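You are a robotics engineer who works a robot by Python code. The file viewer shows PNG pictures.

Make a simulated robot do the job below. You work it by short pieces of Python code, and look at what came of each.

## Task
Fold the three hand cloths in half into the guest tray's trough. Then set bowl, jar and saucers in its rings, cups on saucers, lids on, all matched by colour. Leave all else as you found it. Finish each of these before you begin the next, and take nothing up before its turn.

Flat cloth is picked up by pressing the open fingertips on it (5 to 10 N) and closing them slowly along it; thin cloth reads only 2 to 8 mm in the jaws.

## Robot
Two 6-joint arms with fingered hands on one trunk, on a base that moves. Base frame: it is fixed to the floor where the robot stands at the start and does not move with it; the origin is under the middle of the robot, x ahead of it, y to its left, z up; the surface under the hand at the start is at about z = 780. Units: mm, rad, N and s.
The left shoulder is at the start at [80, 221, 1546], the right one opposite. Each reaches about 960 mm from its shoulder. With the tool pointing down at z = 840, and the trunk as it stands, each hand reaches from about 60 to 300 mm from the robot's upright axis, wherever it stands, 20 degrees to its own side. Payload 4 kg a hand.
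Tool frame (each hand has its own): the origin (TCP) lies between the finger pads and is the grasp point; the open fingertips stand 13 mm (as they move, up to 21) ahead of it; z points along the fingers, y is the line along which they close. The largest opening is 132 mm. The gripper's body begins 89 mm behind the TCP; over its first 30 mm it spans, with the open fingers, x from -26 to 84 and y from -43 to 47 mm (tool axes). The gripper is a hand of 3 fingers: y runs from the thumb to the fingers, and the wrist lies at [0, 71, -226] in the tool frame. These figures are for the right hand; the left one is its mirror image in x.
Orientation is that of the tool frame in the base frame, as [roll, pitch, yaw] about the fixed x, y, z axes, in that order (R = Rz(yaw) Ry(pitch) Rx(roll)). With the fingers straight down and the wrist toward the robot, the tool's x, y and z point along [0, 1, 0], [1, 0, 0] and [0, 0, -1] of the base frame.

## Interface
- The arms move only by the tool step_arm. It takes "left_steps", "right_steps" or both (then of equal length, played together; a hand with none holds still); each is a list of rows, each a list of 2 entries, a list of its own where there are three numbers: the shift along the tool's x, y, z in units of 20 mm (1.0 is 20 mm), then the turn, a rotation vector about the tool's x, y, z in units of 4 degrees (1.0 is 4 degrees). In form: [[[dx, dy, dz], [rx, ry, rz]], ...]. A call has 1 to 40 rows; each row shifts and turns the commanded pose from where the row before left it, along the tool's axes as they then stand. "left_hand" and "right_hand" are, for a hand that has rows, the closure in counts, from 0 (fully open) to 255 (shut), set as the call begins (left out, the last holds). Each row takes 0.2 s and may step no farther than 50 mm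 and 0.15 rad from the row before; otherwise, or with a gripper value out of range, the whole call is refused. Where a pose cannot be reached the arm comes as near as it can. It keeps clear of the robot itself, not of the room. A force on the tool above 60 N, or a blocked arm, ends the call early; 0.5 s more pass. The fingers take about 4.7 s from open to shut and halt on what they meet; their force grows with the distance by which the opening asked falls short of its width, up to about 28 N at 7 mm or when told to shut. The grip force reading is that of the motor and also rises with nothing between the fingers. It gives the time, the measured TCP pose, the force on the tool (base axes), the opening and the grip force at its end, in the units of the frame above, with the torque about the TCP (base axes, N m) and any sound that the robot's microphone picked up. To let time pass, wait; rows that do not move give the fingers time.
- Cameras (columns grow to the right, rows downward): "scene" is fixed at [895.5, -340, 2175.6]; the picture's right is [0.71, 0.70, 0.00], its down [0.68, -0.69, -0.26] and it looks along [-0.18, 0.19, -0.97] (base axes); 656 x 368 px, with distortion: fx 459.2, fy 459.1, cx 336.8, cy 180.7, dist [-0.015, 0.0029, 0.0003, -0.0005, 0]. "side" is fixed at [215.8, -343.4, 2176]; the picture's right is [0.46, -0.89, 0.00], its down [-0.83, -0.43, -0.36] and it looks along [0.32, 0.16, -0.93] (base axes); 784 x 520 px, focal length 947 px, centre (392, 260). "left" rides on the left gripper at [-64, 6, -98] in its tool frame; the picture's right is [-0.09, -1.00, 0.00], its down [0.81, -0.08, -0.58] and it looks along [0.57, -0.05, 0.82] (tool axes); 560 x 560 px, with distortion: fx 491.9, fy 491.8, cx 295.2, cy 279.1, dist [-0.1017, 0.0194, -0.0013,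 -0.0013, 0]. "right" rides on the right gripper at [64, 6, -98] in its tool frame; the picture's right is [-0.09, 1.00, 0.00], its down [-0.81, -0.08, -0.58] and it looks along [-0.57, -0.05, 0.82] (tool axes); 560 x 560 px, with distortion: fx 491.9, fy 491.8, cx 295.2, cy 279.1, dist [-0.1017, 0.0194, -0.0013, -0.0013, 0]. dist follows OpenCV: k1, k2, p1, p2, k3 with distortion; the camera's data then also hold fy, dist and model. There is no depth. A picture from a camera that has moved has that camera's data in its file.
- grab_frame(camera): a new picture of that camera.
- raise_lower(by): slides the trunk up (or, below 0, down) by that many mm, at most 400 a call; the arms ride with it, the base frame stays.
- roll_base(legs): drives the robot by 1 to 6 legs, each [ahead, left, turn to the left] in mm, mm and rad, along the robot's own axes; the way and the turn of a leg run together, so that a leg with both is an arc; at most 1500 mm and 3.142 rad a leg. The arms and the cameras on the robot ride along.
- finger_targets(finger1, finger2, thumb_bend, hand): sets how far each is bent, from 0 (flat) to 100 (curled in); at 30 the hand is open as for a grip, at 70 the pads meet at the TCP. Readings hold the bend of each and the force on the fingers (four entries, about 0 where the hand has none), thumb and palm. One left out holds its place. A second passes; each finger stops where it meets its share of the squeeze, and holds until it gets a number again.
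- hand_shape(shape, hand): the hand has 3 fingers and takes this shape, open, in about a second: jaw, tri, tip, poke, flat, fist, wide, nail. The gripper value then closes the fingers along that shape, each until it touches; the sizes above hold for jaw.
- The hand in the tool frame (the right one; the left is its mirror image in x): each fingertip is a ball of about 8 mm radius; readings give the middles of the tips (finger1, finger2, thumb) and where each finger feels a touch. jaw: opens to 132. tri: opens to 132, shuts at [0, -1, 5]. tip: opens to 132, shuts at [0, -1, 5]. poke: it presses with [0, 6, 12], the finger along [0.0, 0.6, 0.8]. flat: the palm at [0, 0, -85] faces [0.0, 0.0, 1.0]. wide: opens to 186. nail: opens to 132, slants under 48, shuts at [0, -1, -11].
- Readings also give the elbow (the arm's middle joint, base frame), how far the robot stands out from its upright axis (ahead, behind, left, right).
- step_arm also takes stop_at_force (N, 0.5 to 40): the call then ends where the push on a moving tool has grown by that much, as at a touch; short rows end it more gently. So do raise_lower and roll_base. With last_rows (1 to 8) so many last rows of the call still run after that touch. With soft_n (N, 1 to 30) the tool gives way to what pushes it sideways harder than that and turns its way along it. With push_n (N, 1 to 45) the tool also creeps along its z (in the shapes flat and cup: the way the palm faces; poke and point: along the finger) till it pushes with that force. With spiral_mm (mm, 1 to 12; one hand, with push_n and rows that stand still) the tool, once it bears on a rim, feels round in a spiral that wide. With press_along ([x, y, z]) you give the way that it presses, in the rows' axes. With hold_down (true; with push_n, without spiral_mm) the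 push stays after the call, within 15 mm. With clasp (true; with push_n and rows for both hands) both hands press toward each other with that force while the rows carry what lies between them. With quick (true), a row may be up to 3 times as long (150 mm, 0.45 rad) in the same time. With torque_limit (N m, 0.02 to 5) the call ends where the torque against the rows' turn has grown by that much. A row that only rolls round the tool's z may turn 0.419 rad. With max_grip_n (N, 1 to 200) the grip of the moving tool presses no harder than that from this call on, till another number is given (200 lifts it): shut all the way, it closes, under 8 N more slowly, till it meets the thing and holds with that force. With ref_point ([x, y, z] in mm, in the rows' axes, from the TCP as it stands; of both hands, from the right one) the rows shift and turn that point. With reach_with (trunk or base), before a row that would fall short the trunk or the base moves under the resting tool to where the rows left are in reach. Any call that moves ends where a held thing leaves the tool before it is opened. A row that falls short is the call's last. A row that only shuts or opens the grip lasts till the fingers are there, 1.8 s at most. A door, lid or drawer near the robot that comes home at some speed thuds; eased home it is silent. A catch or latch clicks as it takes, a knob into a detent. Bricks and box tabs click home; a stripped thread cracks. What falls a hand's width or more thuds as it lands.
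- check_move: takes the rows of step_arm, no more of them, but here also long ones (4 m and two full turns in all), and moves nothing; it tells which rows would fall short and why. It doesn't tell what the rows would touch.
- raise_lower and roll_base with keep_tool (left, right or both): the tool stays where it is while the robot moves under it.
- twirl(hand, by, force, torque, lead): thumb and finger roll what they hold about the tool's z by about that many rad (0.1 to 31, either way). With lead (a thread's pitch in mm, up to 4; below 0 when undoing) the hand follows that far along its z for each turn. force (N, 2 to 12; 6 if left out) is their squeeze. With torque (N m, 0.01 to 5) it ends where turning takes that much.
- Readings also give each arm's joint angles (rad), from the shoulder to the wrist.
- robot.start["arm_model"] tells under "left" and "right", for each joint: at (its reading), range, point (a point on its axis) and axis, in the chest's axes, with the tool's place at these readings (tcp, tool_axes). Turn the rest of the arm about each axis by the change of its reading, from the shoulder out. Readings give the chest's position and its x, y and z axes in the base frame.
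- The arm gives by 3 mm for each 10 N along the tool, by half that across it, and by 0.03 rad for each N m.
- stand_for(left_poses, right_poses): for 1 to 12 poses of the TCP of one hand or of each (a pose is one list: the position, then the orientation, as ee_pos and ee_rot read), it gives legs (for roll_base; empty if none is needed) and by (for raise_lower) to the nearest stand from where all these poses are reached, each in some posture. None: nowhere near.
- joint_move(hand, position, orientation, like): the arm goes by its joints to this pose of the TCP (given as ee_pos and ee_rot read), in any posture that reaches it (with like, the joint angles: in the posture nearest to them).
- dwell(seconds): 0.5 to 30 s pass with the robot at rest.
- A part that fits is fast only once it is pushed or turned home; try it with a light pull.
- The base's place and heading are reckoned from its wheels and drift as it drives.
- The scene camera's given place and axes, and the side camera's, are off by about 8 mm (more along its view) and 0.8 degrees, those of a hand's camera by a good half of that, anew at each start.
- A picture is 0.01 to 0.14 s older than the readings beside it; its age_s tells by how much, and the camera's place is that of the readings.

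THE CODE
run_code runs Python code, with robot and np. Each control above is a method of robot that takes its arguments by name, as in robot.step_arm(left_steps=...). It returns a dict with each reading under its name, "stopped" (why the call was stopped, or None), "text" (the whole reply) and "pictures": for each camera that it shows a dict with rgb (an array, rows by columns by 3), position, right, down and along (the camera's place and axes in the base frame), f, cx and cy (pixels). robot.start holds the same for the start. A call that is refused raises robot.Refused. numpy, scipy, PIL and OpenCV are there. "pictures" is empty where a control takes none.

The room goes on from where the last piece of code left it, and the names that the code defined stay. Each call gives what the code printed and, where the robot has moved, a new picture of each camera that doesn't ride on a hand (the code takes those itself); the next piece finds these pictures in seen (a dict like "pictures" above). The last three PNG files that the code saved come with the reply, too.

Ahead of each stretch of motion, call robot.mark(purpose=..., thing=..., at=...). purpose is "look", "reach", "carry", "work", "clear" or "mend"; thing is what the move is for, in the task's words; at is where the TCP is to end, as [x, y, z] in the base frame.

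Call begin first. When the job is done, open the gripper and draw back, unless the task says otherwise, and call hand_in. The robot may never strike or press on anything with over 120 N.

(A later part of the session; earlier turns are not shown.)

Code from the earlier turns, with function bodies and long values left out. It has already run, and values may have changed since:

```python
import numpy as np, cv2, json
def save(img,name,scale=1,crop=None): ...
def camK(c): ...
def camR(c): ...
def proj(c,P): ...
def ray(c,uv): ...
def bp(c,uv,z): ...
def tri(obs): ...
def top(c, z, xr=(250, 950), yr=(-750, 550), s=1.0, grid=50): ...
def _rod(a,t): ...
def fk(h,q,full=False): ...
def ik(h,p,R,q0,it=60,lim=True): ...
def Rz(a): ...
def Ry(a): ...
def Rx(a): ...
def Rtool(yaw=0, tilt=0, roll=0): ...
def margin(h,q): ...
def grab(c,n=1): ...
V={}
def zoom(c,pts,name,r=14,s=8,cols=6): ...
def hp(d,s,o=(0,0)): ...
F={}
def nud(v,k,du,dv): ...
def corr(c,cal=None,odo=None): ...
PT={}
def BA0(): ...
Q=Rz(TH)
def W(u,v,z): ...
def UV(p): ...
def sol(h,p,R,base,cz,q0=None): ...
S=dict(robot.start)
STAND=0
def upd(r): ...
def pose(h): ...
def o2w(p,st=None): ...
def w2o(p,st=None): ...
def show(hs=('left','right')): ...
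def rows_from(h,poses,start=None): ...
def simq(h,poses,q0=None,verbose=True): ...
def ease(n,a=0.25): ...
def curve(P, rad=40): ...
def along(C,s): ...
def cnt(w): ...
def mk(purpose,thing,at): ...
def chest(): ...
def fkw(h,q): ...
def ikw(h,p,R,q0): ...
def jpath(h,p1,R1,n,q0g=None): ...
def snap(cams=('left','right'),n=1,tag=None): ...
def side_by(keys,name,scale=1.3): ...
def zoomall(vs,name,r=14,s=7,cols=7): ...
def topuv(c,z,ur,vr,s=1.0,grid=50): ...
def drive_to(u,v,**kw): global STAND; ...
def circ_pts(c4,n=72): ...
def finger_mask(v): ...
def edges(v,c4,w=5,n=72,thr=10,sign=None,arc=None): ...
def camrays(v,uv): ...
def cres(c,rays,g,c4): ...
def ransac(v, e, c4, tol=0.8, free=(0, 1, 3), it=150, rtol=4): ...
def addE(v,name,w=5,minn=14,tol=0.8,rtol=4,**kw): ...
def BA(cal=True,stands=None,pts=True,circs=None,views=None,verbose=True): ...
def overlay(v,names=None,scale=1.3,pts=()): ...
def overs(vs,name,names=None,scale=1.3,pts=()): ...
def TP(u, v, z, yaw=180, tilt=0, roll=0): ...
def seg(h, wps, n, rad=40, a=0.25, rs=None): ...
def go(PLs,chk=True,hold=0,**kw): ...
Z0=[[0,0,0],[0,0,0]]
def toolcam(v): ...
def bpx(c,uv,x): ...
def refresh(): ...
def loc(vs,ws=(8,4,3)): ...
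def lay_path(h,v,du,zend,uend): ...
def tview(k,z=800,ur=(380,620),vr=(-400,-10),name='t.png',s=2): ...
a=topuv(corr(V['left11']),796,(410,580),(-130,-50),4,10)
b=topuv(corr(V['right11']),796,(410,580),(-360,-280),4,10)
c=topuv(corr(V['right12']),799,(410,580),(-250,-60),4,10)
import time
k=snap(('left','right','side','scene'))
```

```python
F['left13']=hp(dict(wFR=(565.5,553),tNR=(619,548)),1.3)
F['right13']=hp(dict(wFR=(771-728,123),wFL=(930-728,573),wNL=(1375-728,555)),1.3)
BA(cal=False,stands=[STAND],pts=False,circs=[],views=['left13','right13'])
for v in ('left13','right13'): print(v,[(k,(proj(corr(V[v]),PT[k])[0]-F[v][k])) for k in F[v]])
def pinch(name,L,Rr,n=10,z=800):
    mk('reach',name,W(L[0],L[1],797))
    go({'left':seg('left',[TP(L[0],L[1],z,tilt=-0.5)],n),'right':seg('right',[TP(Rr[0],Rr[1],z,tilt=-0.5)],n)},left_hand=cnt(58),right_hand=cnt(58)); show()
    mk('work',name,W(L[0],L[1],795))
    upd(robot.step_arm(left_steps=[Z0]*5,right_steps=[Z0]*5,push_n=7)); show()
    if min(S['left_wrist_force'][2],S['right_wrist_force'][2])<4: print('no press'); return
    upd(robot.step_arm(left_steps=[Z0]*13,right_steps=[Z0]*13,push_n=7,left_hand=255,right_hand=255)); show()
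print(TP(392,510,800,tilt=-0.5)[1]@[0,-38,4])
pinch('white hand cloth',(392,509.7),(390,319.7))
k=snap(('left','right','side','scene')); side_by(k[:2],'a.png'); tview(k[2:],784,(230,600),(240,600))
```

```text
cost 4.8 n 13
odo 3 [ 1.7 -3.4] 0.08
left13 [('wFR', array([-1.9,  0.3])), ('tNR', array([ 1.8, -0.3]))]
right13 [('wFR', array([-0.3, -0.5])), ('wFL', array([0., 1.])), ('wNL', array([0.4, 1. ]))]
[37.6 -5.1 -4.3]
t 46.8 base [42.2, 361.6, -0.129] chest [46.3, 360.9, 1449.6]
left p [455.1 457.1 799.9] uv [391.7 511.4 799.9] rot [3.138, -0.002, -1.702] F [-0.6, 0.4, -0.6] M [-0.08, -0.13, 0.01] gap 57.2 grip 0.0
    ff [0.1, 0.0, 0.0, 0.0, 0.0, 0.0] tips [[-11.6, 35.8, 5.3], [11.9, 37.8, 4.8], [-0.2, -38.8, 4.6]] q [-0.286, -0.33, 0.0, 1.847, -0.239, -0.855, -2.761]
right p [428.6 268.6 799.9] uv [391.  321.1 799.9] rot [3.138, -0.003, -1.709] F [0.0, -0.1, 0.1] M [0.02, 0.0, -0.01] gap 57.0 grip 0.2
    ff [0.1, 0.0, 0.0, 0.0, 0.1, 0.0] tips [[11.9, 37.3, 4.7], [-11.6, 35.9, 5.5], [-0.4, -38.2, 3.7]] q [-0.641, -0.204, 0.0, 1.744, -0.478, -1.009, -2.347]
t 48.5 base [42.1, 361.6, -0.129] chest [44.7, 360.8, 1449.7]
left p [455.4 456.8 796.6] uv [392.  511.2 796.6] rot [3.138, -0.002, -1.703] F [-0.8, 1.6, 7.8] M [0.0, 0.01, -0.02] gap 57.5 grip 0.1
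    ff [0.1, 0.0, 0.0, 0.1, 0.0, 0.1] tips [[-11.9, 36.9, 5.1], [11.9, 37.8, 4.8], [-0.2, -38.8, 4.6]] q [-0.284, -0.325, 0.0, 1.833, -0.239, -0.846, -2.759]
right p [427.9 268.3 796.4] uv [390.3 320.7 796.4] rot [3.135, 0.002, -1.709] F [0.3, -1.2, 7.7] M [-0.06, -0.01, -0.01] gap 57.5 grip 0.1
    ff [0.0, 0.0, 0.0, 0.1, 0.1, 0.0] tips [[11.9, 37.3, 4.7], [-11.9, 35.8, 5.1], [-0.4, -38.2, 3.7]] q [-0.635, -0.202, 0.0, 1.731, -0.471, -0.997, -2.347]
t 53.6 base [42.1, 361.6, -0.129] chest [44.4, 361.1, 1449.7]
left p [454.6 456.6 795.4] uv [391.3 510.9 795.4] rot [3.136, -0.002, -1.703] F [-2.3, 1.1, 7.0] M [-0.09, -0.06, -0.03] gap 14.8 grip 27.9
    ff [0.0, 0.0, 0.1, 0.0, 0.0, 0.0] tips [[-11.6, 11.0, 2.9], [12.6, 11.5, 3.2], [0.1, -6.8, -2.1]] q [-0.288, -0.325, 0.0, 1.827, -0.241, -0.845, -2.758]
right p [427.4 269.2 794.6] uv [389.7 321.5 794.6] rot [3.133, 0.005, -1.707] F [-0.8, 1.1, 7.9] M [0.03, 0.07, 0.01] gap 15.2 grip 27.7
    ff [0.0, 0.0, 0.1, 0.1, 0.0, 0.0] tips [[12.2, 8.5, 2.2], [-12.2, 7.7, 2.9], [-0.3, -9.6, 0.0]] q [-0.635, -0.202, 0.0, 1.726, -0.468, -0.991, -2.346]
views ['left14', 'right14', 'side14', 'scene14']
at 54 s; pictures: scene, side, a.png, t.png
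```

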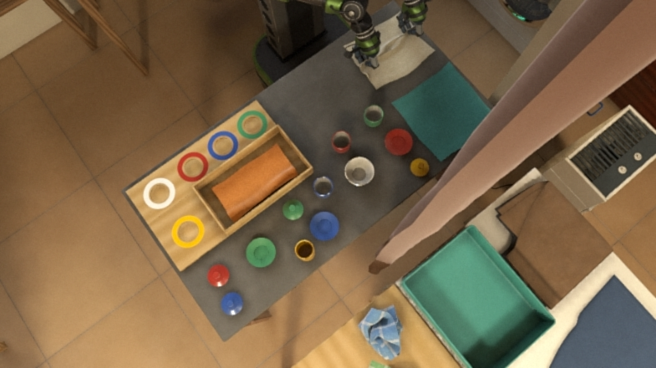

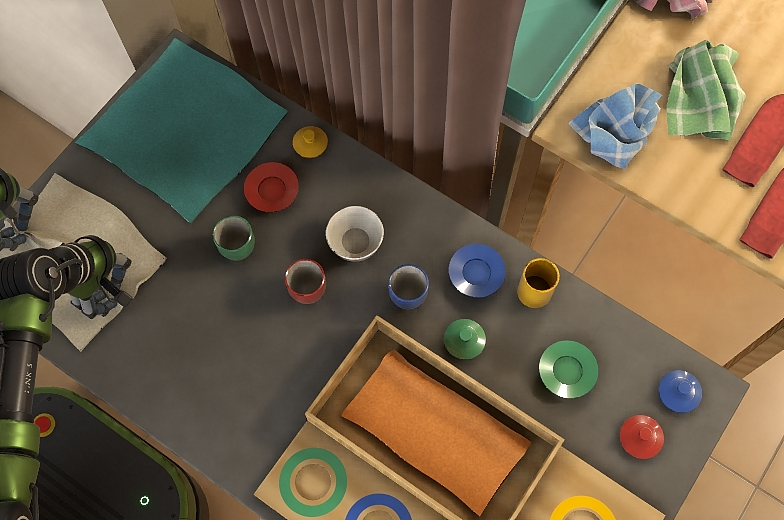

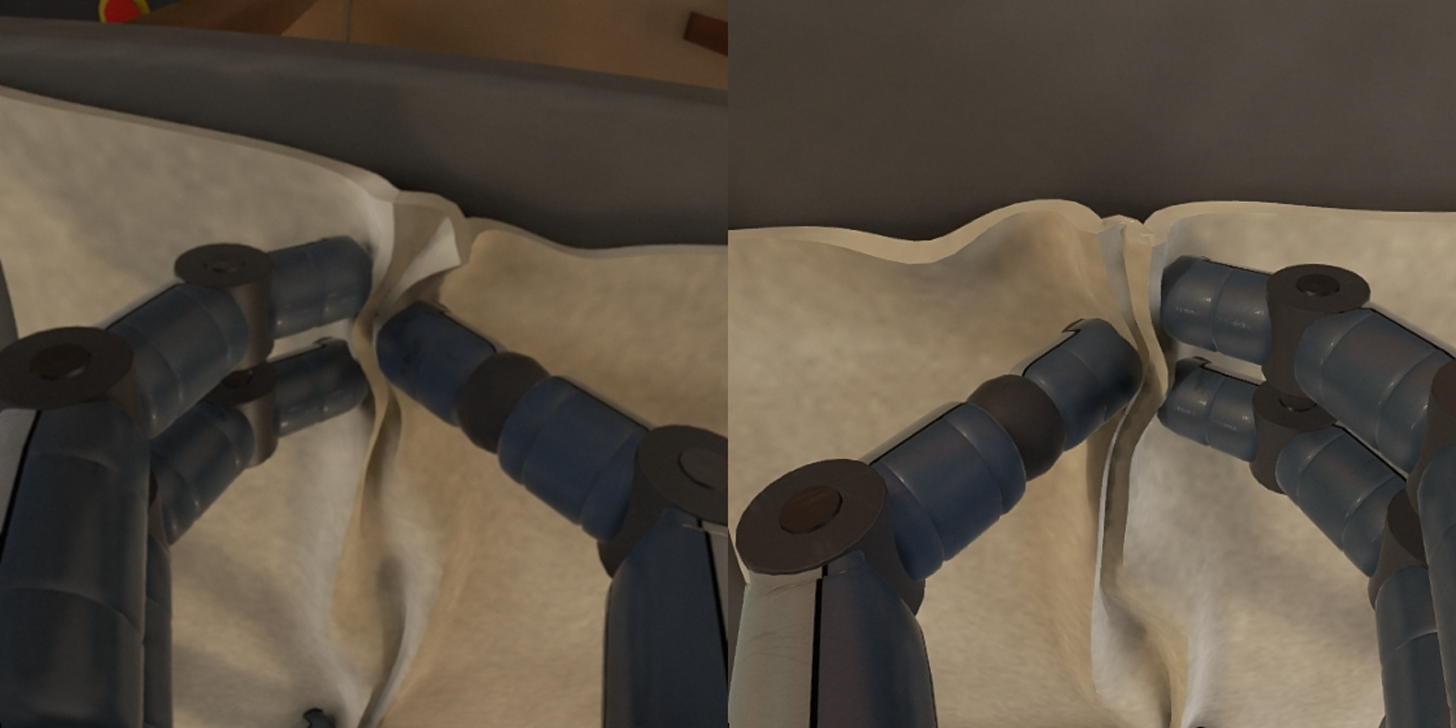

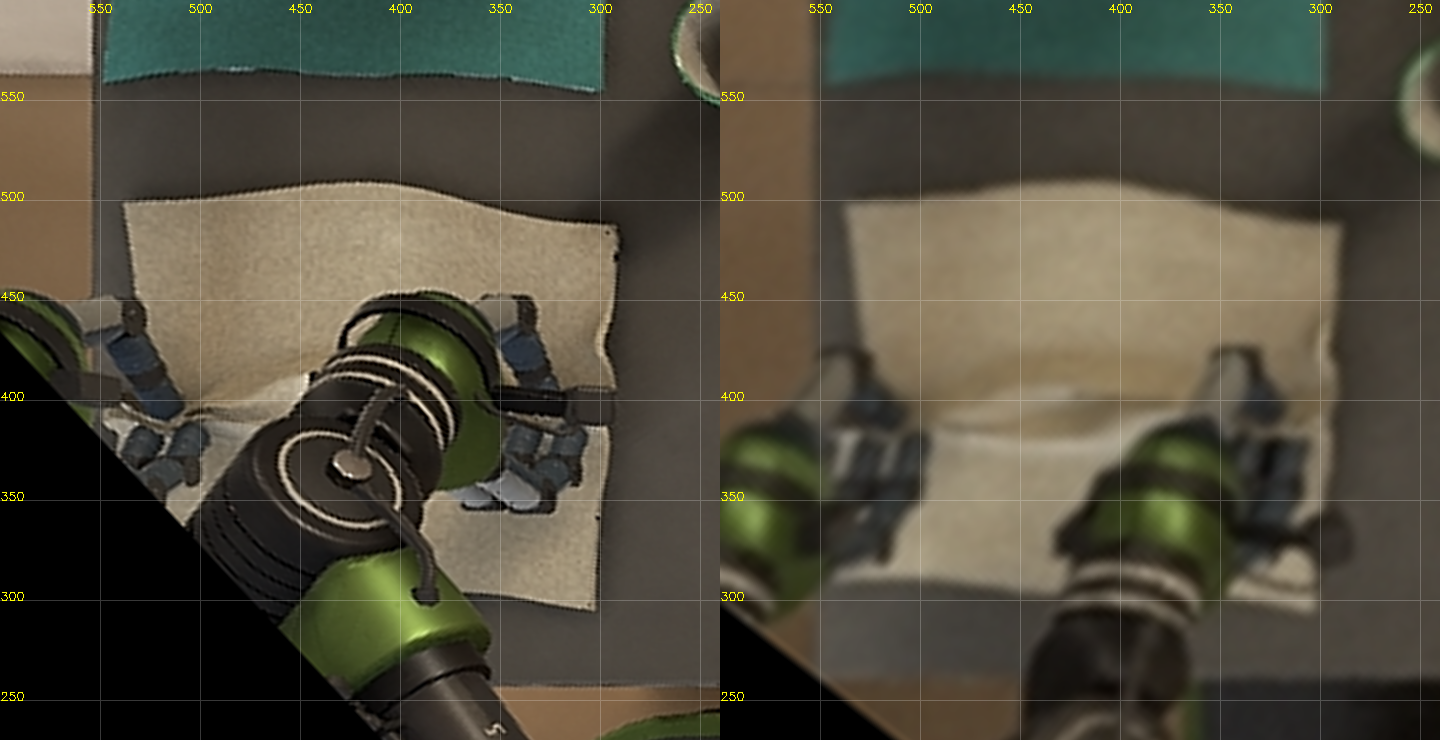

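```python
mk('carry','white hand cloth',W(378,510,958))
go({'left':seg('left',[TP(391,511,870),TP(378,511,958)],15,a=0.3),'right':seg('right',[TP(390,321.5,870),TP(378,321.5,958)],15,a=0.3)}); show()
k=snap(('left','right','side','scene')); side_by(k[:2],'a.png')
save(V[k[3]]['rgb'],'b.png',6,(310,0,470,110))
```

```text
t 57.0 base [42.2, 361.6, -0.129] chest [46.2, 360.9, 1449.6]
left p [442.1 458.7 954.9] uv [378.6 511.3 954.9] rot [3.136, -0.002, -1.714] F [-0.2, -1.4, -1.6] M [-0.03, -0.02, 0.0] gap 13.5 grip 27.4
    ff [0.1, 0.0, 0.1, 0.1, 0.0, 0.0] tips [[-12.7, 11.2, 3.7], [12.4, 9.4, 3.1], [0.1, -6.8, -2.1]] q [-0.298, -0.339, 0.0, 2.307, -0.188, -1.3, -2.868]
right p [417.2 271.3 955.2] uv [379.3 322.2 955.2] rot [-3.14, -0.005, -1.709] F [0.2, 1.1, -0.8] M [0.07, -0.01, 0.0] gap 14.5 grip 28.0
    ff [0.0, 0.0, 0.0, 0.1, 0.0, 0.0] tips [[12.2, 8.5, 2.2], [-12.2, 7.8, 4.0], [-0.3, -9.6, 0.0]] q [-0.672, -0.194, 0.0, 2.19, -0.426, -1.431, -2.527]
views ['left15', 'right15', 'side15', 'scene15']
at 58 s; pictures: scene, side, a.png, b.png
```

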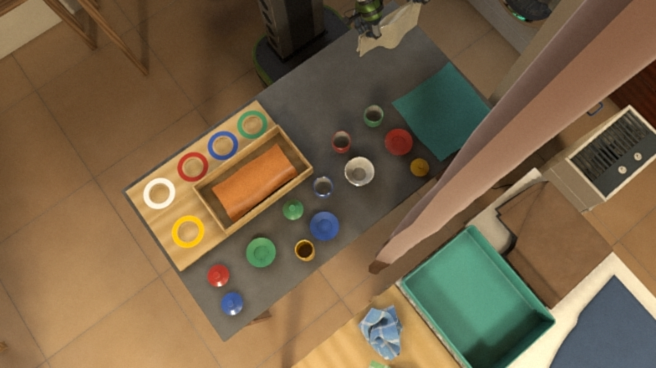

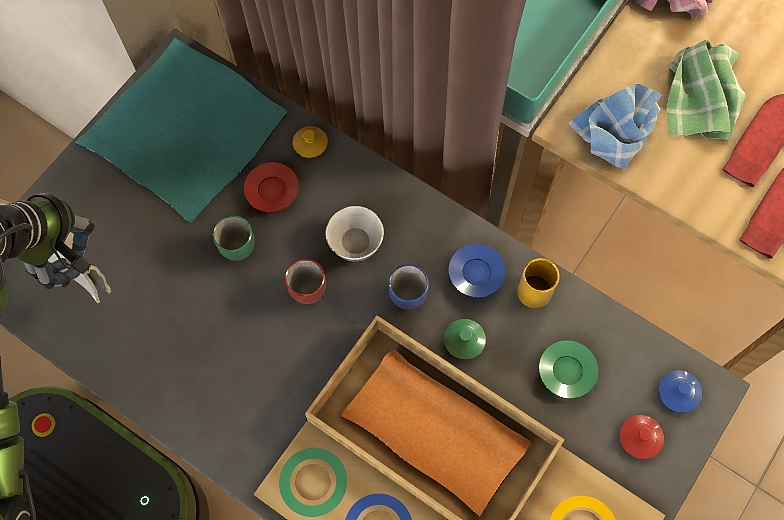

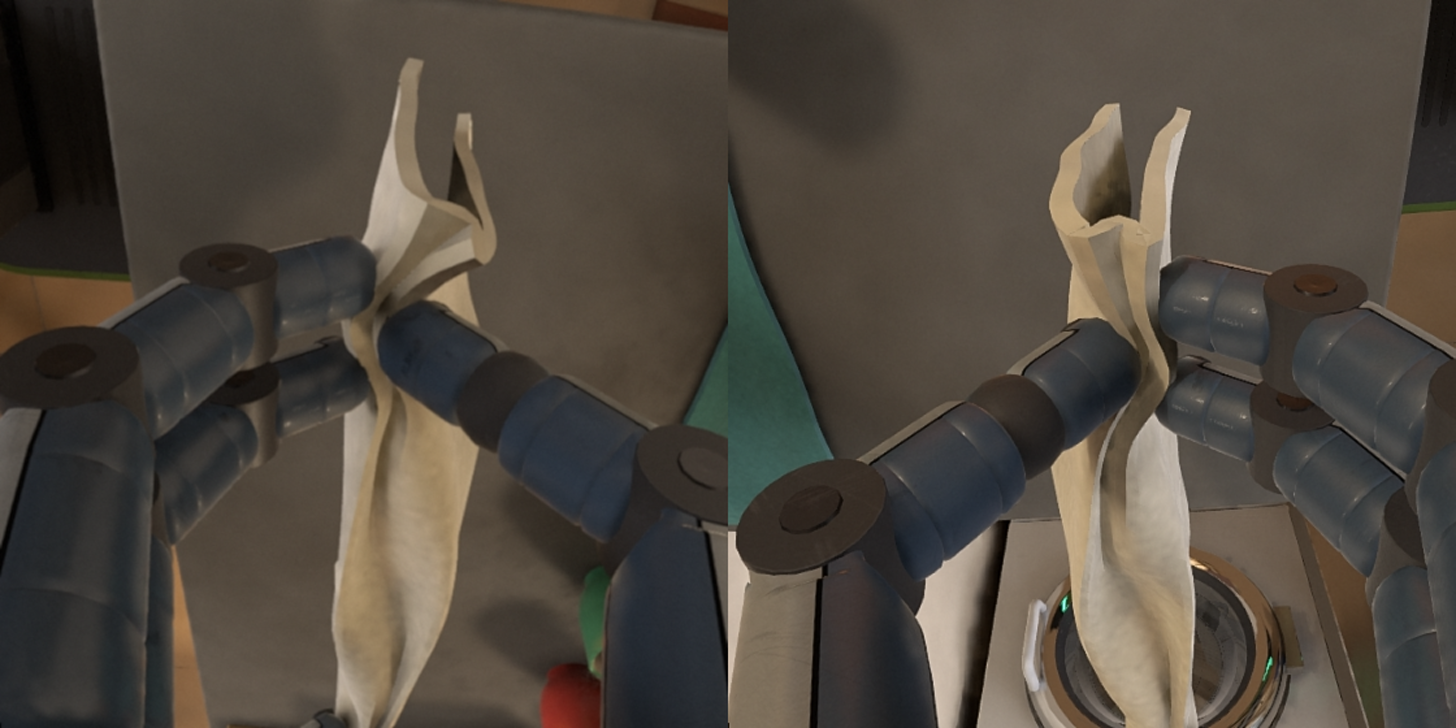

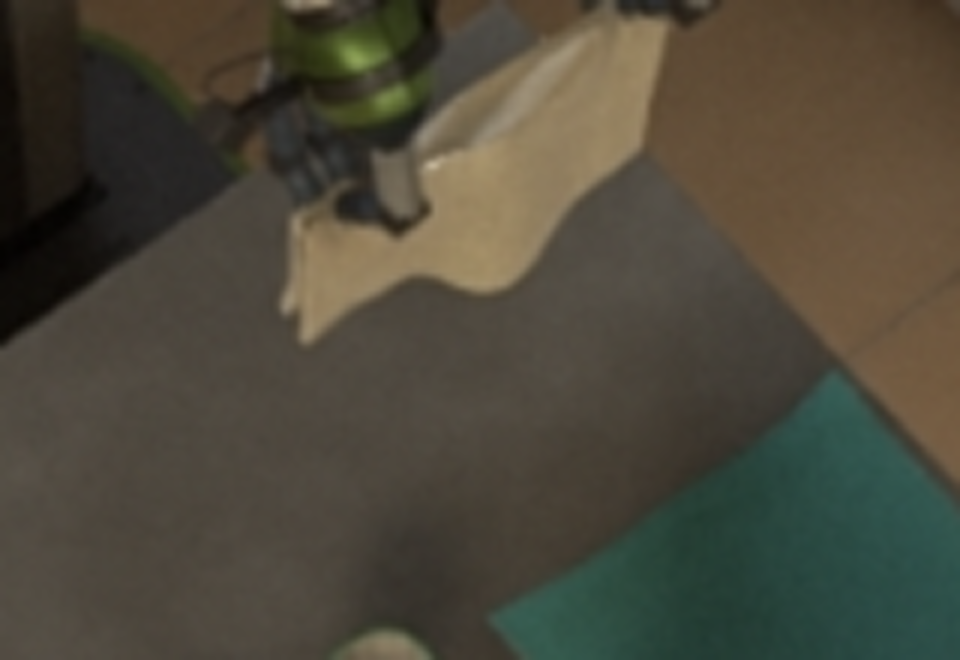

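```python
for a,b in (((1112-728,103),(304,348)),((1184-728,110),(285,316))):
    p,e=tri([(corr(V['right15']),np.array(a)/1.3),(corr(V['scene15']),np.array([310+b[0]/6-.4,b[1]/6-.4]))]); print(UV(p),e)
p,e=tri([(corr(V['left15']),np.array([464,114])/1.3),(corr(V['scene15']),np.array([310+643/6-.4,153/6-.4]))]); print(UV(p),e)
mk('carry','white hand cloth',W(372,-14,955))
drive_to(-6,-160); time.sleep(0.8); show()
k=snap(('left','right','side','scene'))
loc([(k[0],'GRWY'),(k[1],'B')],ws=(12,6,3))
overs(k[:2],'a.png'); show()
```

```text
[384.5 303.1 829.6] [array([-0.3,  1.1]), array([-0.1,  0.1])]
[360.2 309.3 823. ] [array([-0.7,  1.9]), array([-0.3,  0.1])]
[404.8 526.5 827.6] [array([ 2.7, -1.5]), array([-0.4, -0.1])]
leg [  -5.1 -520.9] 0.0
t 62.0 base [-32.8, -150.6, -0.131] chest [-28.0, -149.8, 1449.6]
left p [368.3 -54.2 954.9] uv [374.9  -6.9 954.9] rot [3.136, -0.004, -1.716] F [-0.5, -0.7, -0.6] M [-0.1, -0.1, -0.01] gap 13.5 grip 28.2
    ff [0.0, 0.0, 0.0, 0.1, 0.0, 0.1] tips [[-12.7, 11.2, 3.7], [12.4, 9.4, 3.1], [0.1, -6.8, -2.1]] q [-0.3, -0.337, 0.0, 2.307, -0.188, -1.302, -2.866]
right p [ 342.5 -241.2  955. ] uv [ 374.7 -195.7  955. ] rot [-3.14, -0.007, -1.712] F [-0.1, 0.8, -0.1] M [0.1, -0.03, 0.0] gap 14.5 grip 28.3
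    ff [0.1, 0.0, 0.0, 0.0, 0.0, 0.1] tips [[12.2, 8.5, 2.2], [-12.2, 7.8, 4.0], [-0.3, -9.6, 0.0]] q [-0.672, -0.194, 0.0, 2.19, -0.424, -1.431, -2.527]
views ['left16', 'right16', 'side16', 'scene16']
cost 20.1 n 352
odo 4 [ 5.4 -0.2] 0.33
t 62.0 base [-32.8, -150.6, -0.131] chest [-28.0, -149.8, 1449.6]
left p [368.3 -54.2 954.9] uv [376.7  -1.7 954.9] rot [3.136, -0.004, -1.716] F [-0.5, -0.7, -0.6] M [-0.1, -0.1, -0.01] gap 13.5 grip 28.2
    ff [0.0, 0.0, 0.0, 0.1, 0.0, 0.1] tips [[-12.7, 11.2, 3.7], [12.4, 9.4, 3.1], [0.1, -6.8, -2.1]] q [-0.3, -0.337, 0.0, 2.307, -0.188, -1.302, -2.866]
right p [ 342.5 -241.2  955. ] uv [ 377.3 -190.4  955. ] rot [-3.14, -0.007, -1.712] F [-0.1, 0.8, -0.1] M [0.1, -0.03, 0.0] gap 14.5 grip 28.3
    ff [0.1, 0.0, 0.0, 0.0, 0.0, 0.1] tips [[12.2, 8.5, 2.2], [-12.2, 7.8, 4.0], [-0.3, -9.6, 0.0]] q [-0.672, -0.194, 0.0, 2.19, -0.424, -1.431, -2.527]
at 62 s; pictures: scene, side, a.png
```

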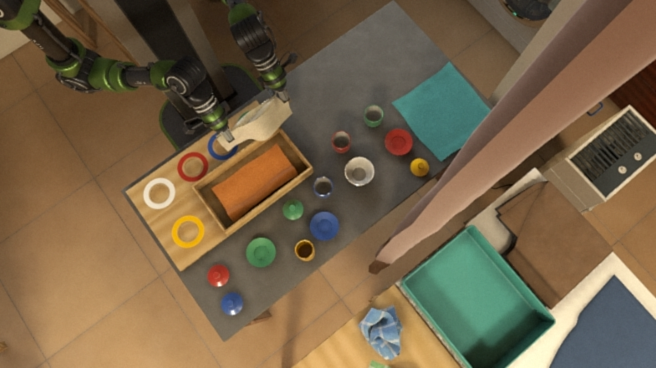

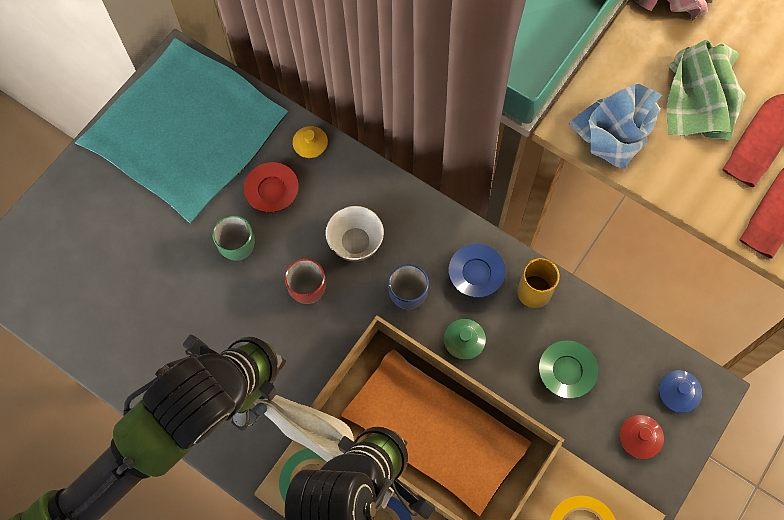

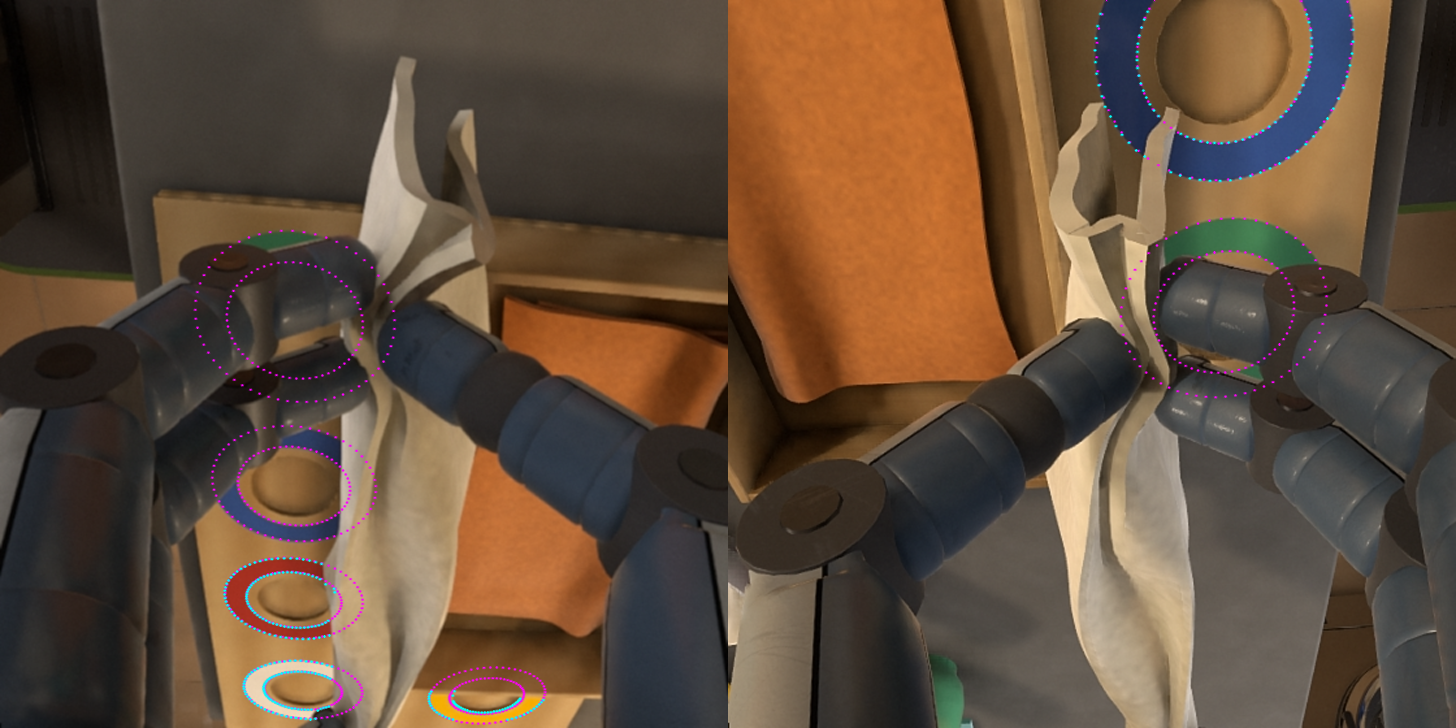

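```python
def lay_path2(v,du,zend,uend):
    return [TP(358+du,v+30,945),TP(364+du,v,922),TP(440+du,v,895),TP(490+du,v,862),TP(uend+du,v,zend)]
mk('carry','white hand cloth',W(531,-111,832))
go({'left':seg('left',lay_path2(-111,1,832,530),32,rad=25,a=0.15),'right':seg('right',lay_path2(-300.5,0,832,530),32,rad=25,a=0.15)})
show()
k=snap(('left','right','side','scene')); side_by(k[:2],'a.png'); tview(k[2:],806)
```

```text
t 69.6 base [-32.9, -151.0, -0.131] chest [-27.0, -153.0, 1449.6]
left p [ 505.9 -185.2  832.1] uv [ 531.3 -112.2  832.1] rot [3.141, 0.007, -1.709] F [-0.3, -1.4, -0.8] M [-0.07, -0.02, -0.02] gap 13.4 grip 27.9
    ff [0.0, 0.0, 0.0, 0.1, 0.0, 0.1] tips [[-12.7, 11.2, 3.7], [12.4, 9.4, 3.1], [0.1, -6.8, -2.1]] q [-0.447, 0.115, 0.0, 1.499, -0.342, -0.995, -2.606]
right p [ 478.4 -372.5  832.1] uv [ 530.2 -301.5  832.1] rot [-3.14, 0.003, -1.71] F [0.2, 1.5, 0.2] M [0.05, 0.05, 0.0] gap 14.5 grip 28.5
    ff [0.1, 0.1, 0.0, 0.1, 0.0, 0.0] tips [[12.2, 8.5, 2.2], [-12.2, 7.8, 4.0], [-0.3, -9.6, 0.0]] q [-0.182, 0.012, 0.0, 1.621, -0.147, -0.946, -2.908]
views ['left17', 'right17', 'side17', 'scene17']
at 70 s; pictures: scene, side, a.png, t.png
```

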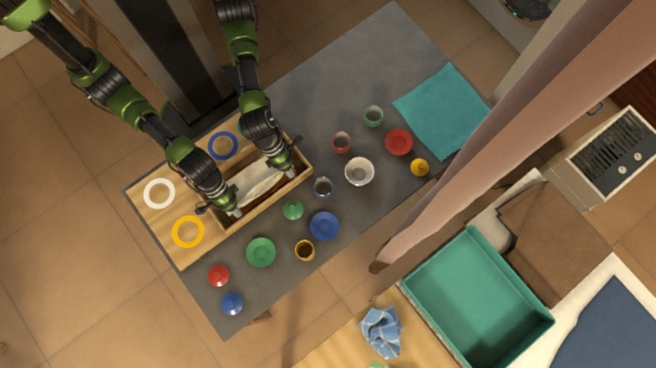

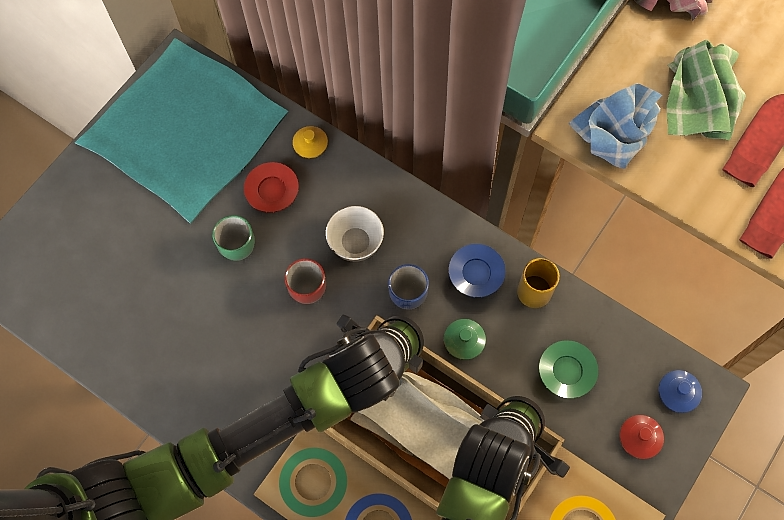

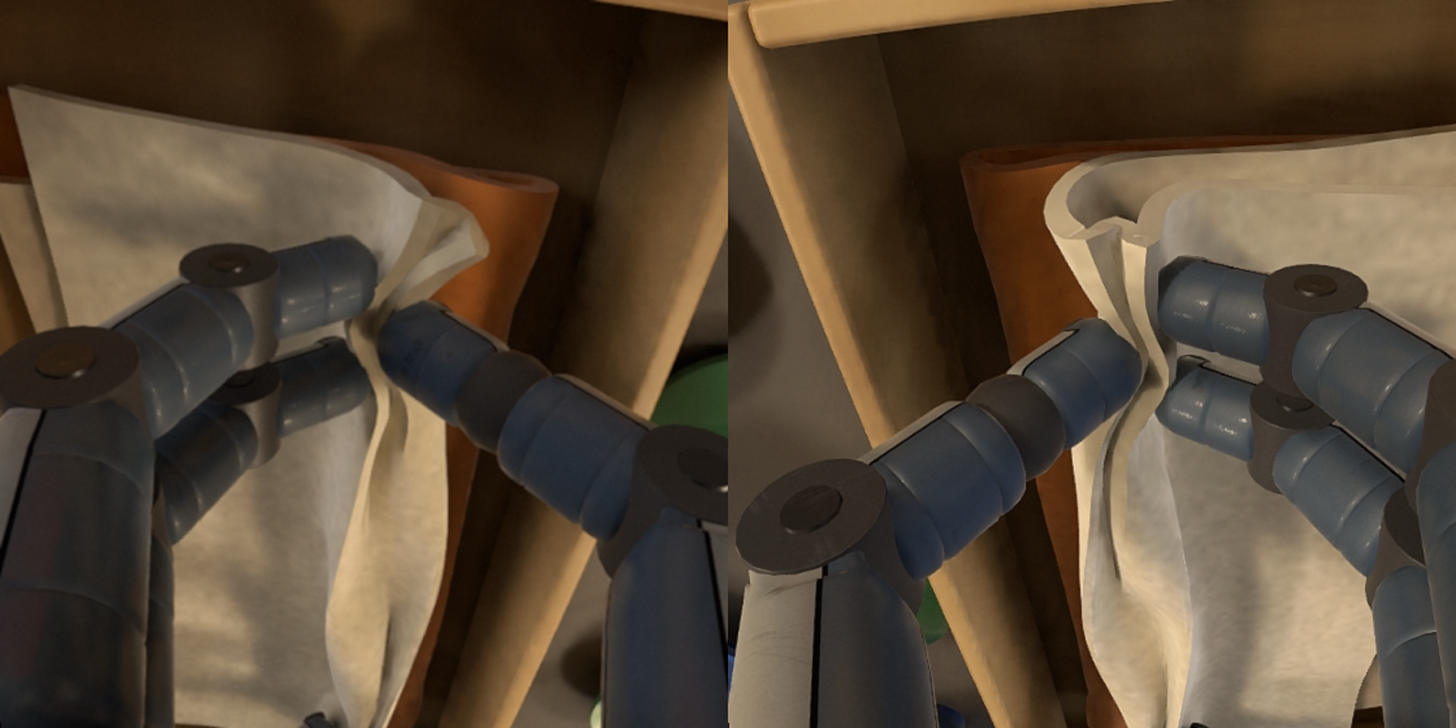

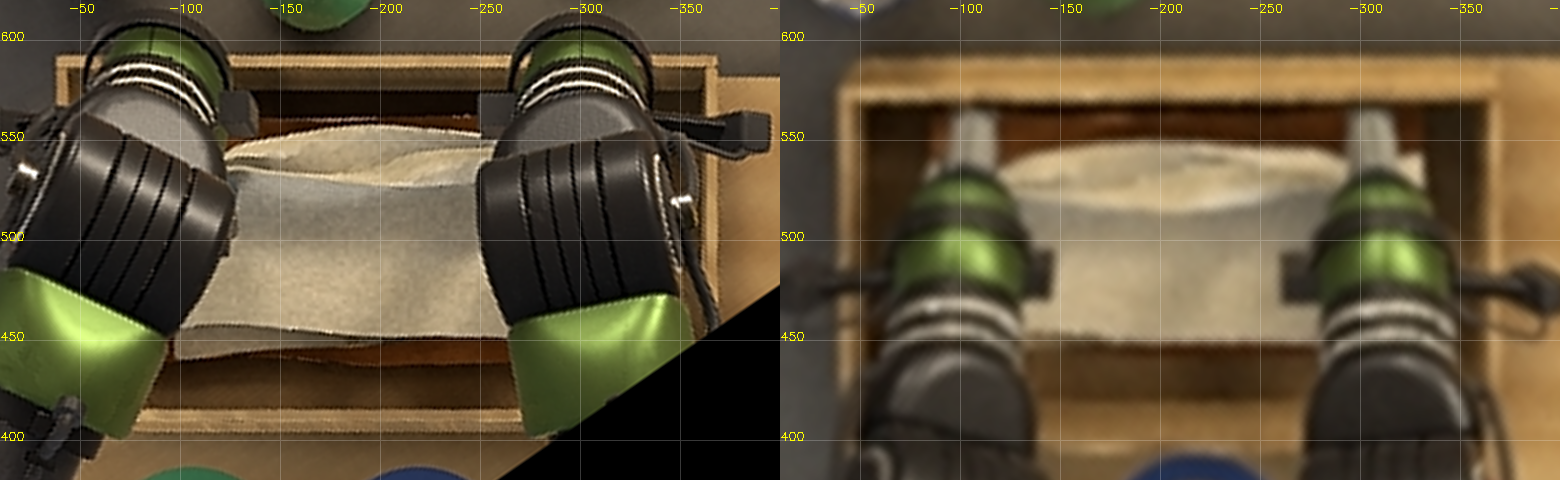

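```python
mk('clear','white hand cloth',W(530,-111,900))
upd(robot.step_arm(left_steps=[Z0]*5,right_steps=[Z0]*5,left_hand=cnt(36),right_hand=cnt(36))); show()
k=snap(); side_by(k,'b.png')
go({'left':seg('left',[TP(533,-112,895),TP(540,-14,925)],13,rad=40),'right':seg('right',[TP(532,-301,895),TP(538,-204,925)],13,rad=40)}); show()
k=snap(('left','right','side','scene')); side_by(k[:2],'a.png'); tview(k[2:],806)
```

```text
t 71.4 base [-32.9, -151.0, -0.131] chest [-27.0, -153.0, 1449.6]
left p [ 506.  -184.8  832.1] uv [ 531.3 -111.8  832.1] rot [3.141, 0.007, -1.707] F [0.1, 0.4, -1.0] M [-0.07, -0.04, 0.0] gap 37.4 grip 0.0
    ff [0.0, 0.0, 0.0, 0.0, 0.0, 0.0] tips [[-12.1, 26.3, 5.4], [11.6, 26.0, 4.3], [0.3, -28.5, 3.5]] q [-0.447, 0.115, 0.0, 1.499, -0.342, -0.995, -2.606]
right p [ 478.4 -372.3  832.4] uv [ 530.2 -301.3  832.4] rot [-3.14, 0.003, -1.71] F [0.0, -0.2, -0.2] M [0.02, 0.0, 0.0] gap 36.1 grip 0.1
    ff [0.0, 0.0, 0.0, 0.0, 0.0, 0.1] tips [[11.2, 26.4, 5.9], [-12.0, 27.2, 5.6], [0.3, -27.3, 3.8]] q [-0.183, 0.012, 0.0, 1.621, -0.148, -0.946, -2.908]
views ['left18', 'right18']
t 74.4 base [-32.9, -151.0, -0.131] chest [-26.7, -152.2, 1449.6]
left p [528.6 -88.1 924.3] uv [540.2 -12.9 924.3] rot [3.142, -0.005, -1.716] F [0.0, 0.3, -0.8] M [-0.05, -0.04, 0.01] gap 37.4 grip 0.1
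    ff [0.1, 0.0, 0.1, 0.0, 0.0, 0.0] tips [[-12.1, 26.3, 5.4], [11.6, 26.0, 4.3], [0.3, -28.5, 3.5]] q [-0.204, 0.07, 0.0, 1.826, -0.129, -1.206, -2.944]
right p [ 500.  -276.7  924.5] uv [ 538.2 -203.6  924.5] rot [3.138, -0.004, -1.712] F [0.1, -0.7, -0.5] M [0.09, 0.0, -0.01] gap 36.1 grip 0.1
    ff [0.0, 0.0, 0.0, 0.0, 0.0, 0.1] tips [[11.2, 26.4, 5.9], [-12.0, 27.2, 5.6], [0.3, -27.3, 3.8]] q [-0.41, 0.133, 0.0, 1.749, -0.281, -1.241, -2.723]
views ['left19', 'right19', 'side19', 'scene19']
at 74 s; pictures: scene, side, b.png, a.png, t.png
```

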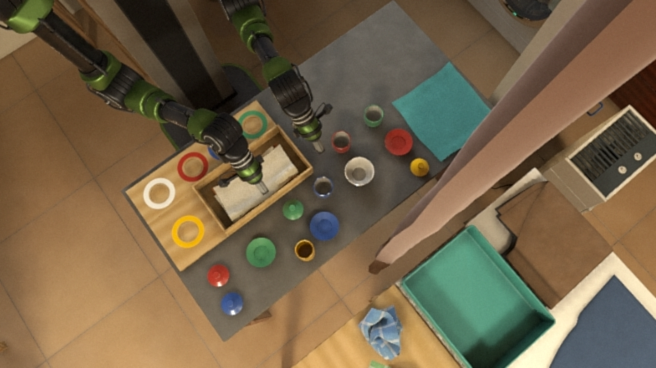

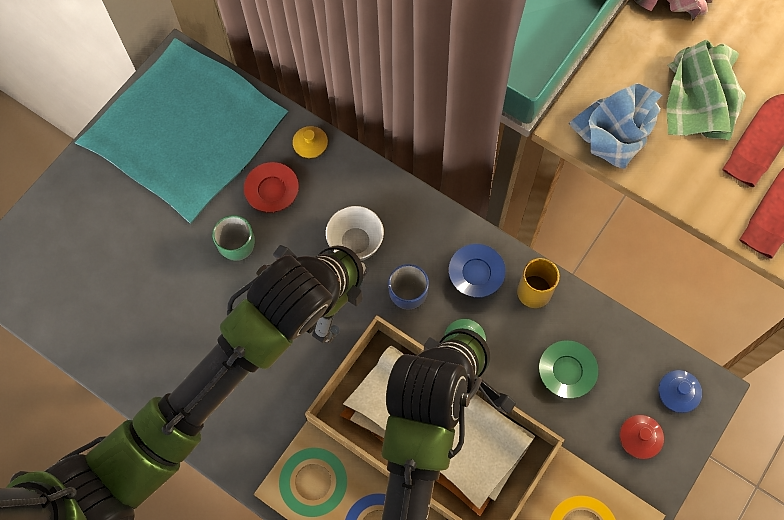

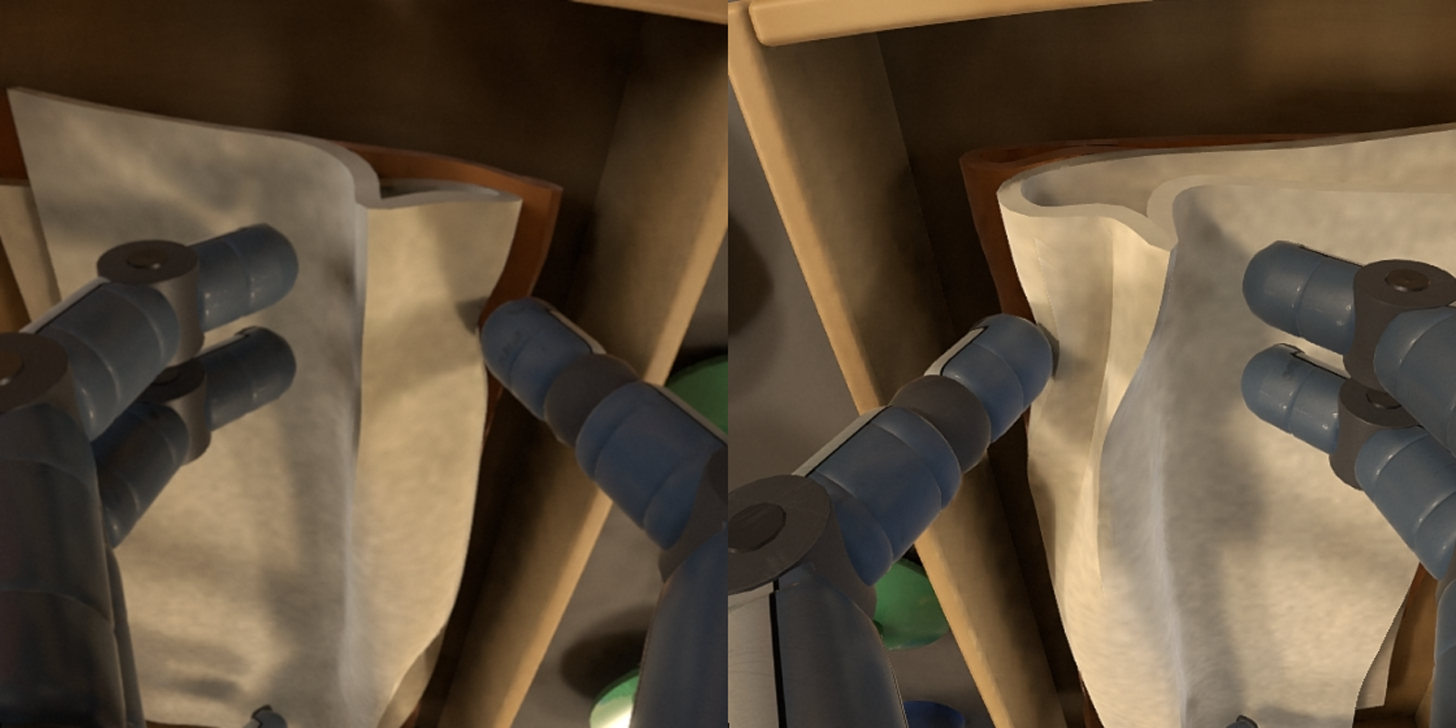

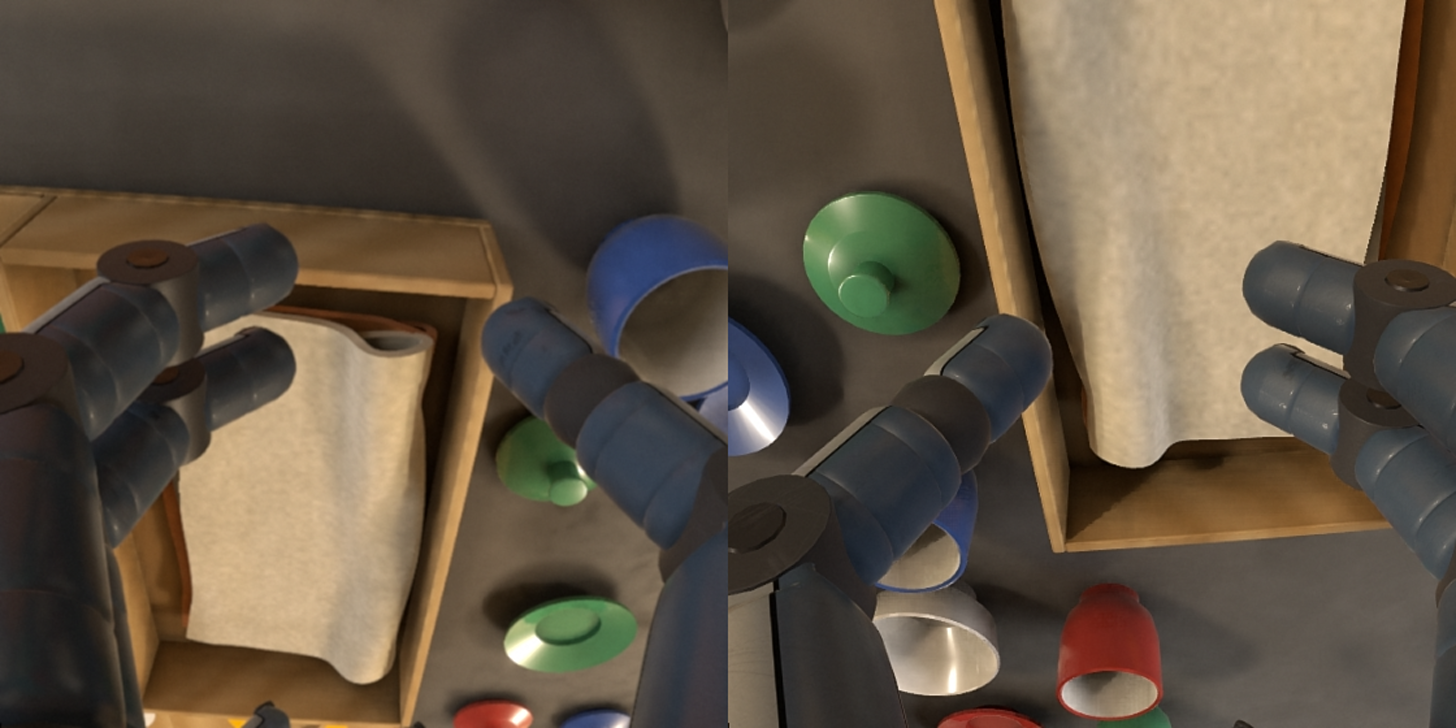

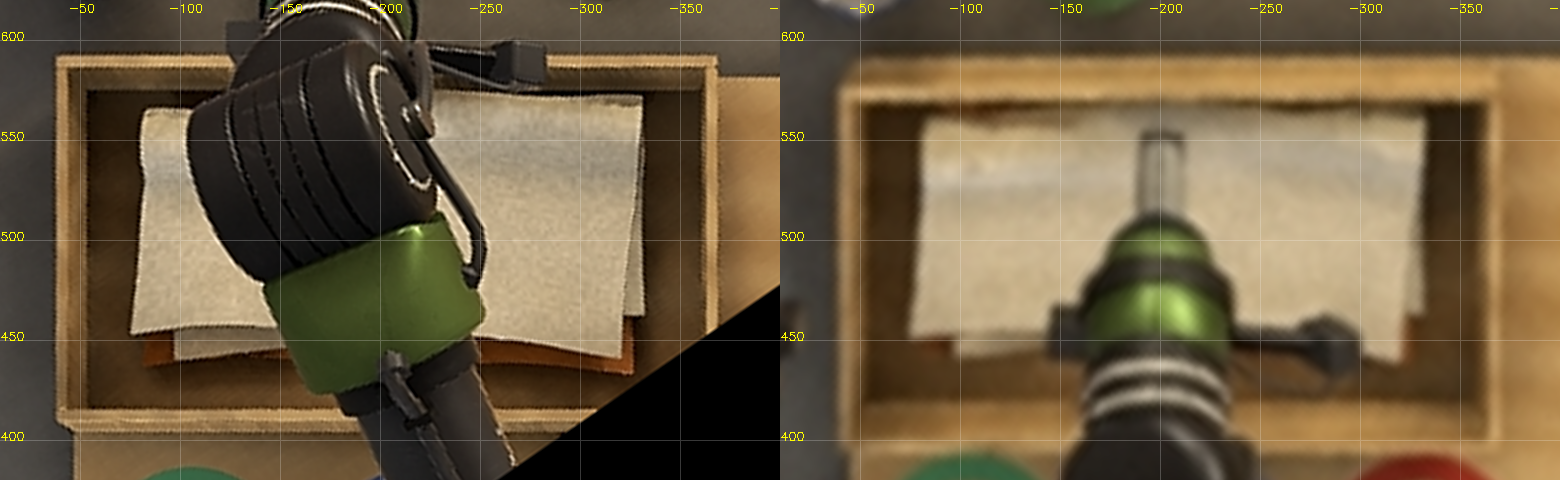

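```python
def bpv(v,uv,vv):
    c=corr(V[v]); D=UV(ray(c,uv)[0]); p=UV(c['position']); return p+D*(vv-p[1])/D[1]
def bpu(v,uv,uu):
    c=corr(V[v]); D=UV(ray(c,uv)[0]); p=UV(c['position']); return p+D*(uu-p[0])/D[0]
print('right end loop top',bpv('left19',np.array([360,683])/1.3,-331),' flat',bpv('left19',np.array([260,648])/1.3,-325))
print('left end loop top',bpv('right19',np.array([1140-728,467])/1.3,-81),' flat',bpv('right19',np.array([1230-728,438])/1.3,-80))
print(tri([(corr(V['left19']),np.array([385,351])/1.3),(corr(V['right19']),np.array([1140-728,467])/1.3)])[0]@Q)
print(tri([(corr(V['left19']),np.array([187,637])/1.3),(corr(V['side19']),np.array([479.5,503.5]))]))
save(V['left19']['rgb'],'a.png',4,(100,200,400,560))
```

```text
right end loop top [ 552.  -331.   824.9]  flat [ 487.9 -325.   808.4]
left end loop top [543.6 -81.  824.5]  flat [503.2 -80.  809.3]
[544.6 -81.5 825. ]
(array([ 398.5, -373.2,  809.9]), [array([2.2, 0.8]), array([-1.1,  0.9])])
at 74 s; pictures: a.png
```

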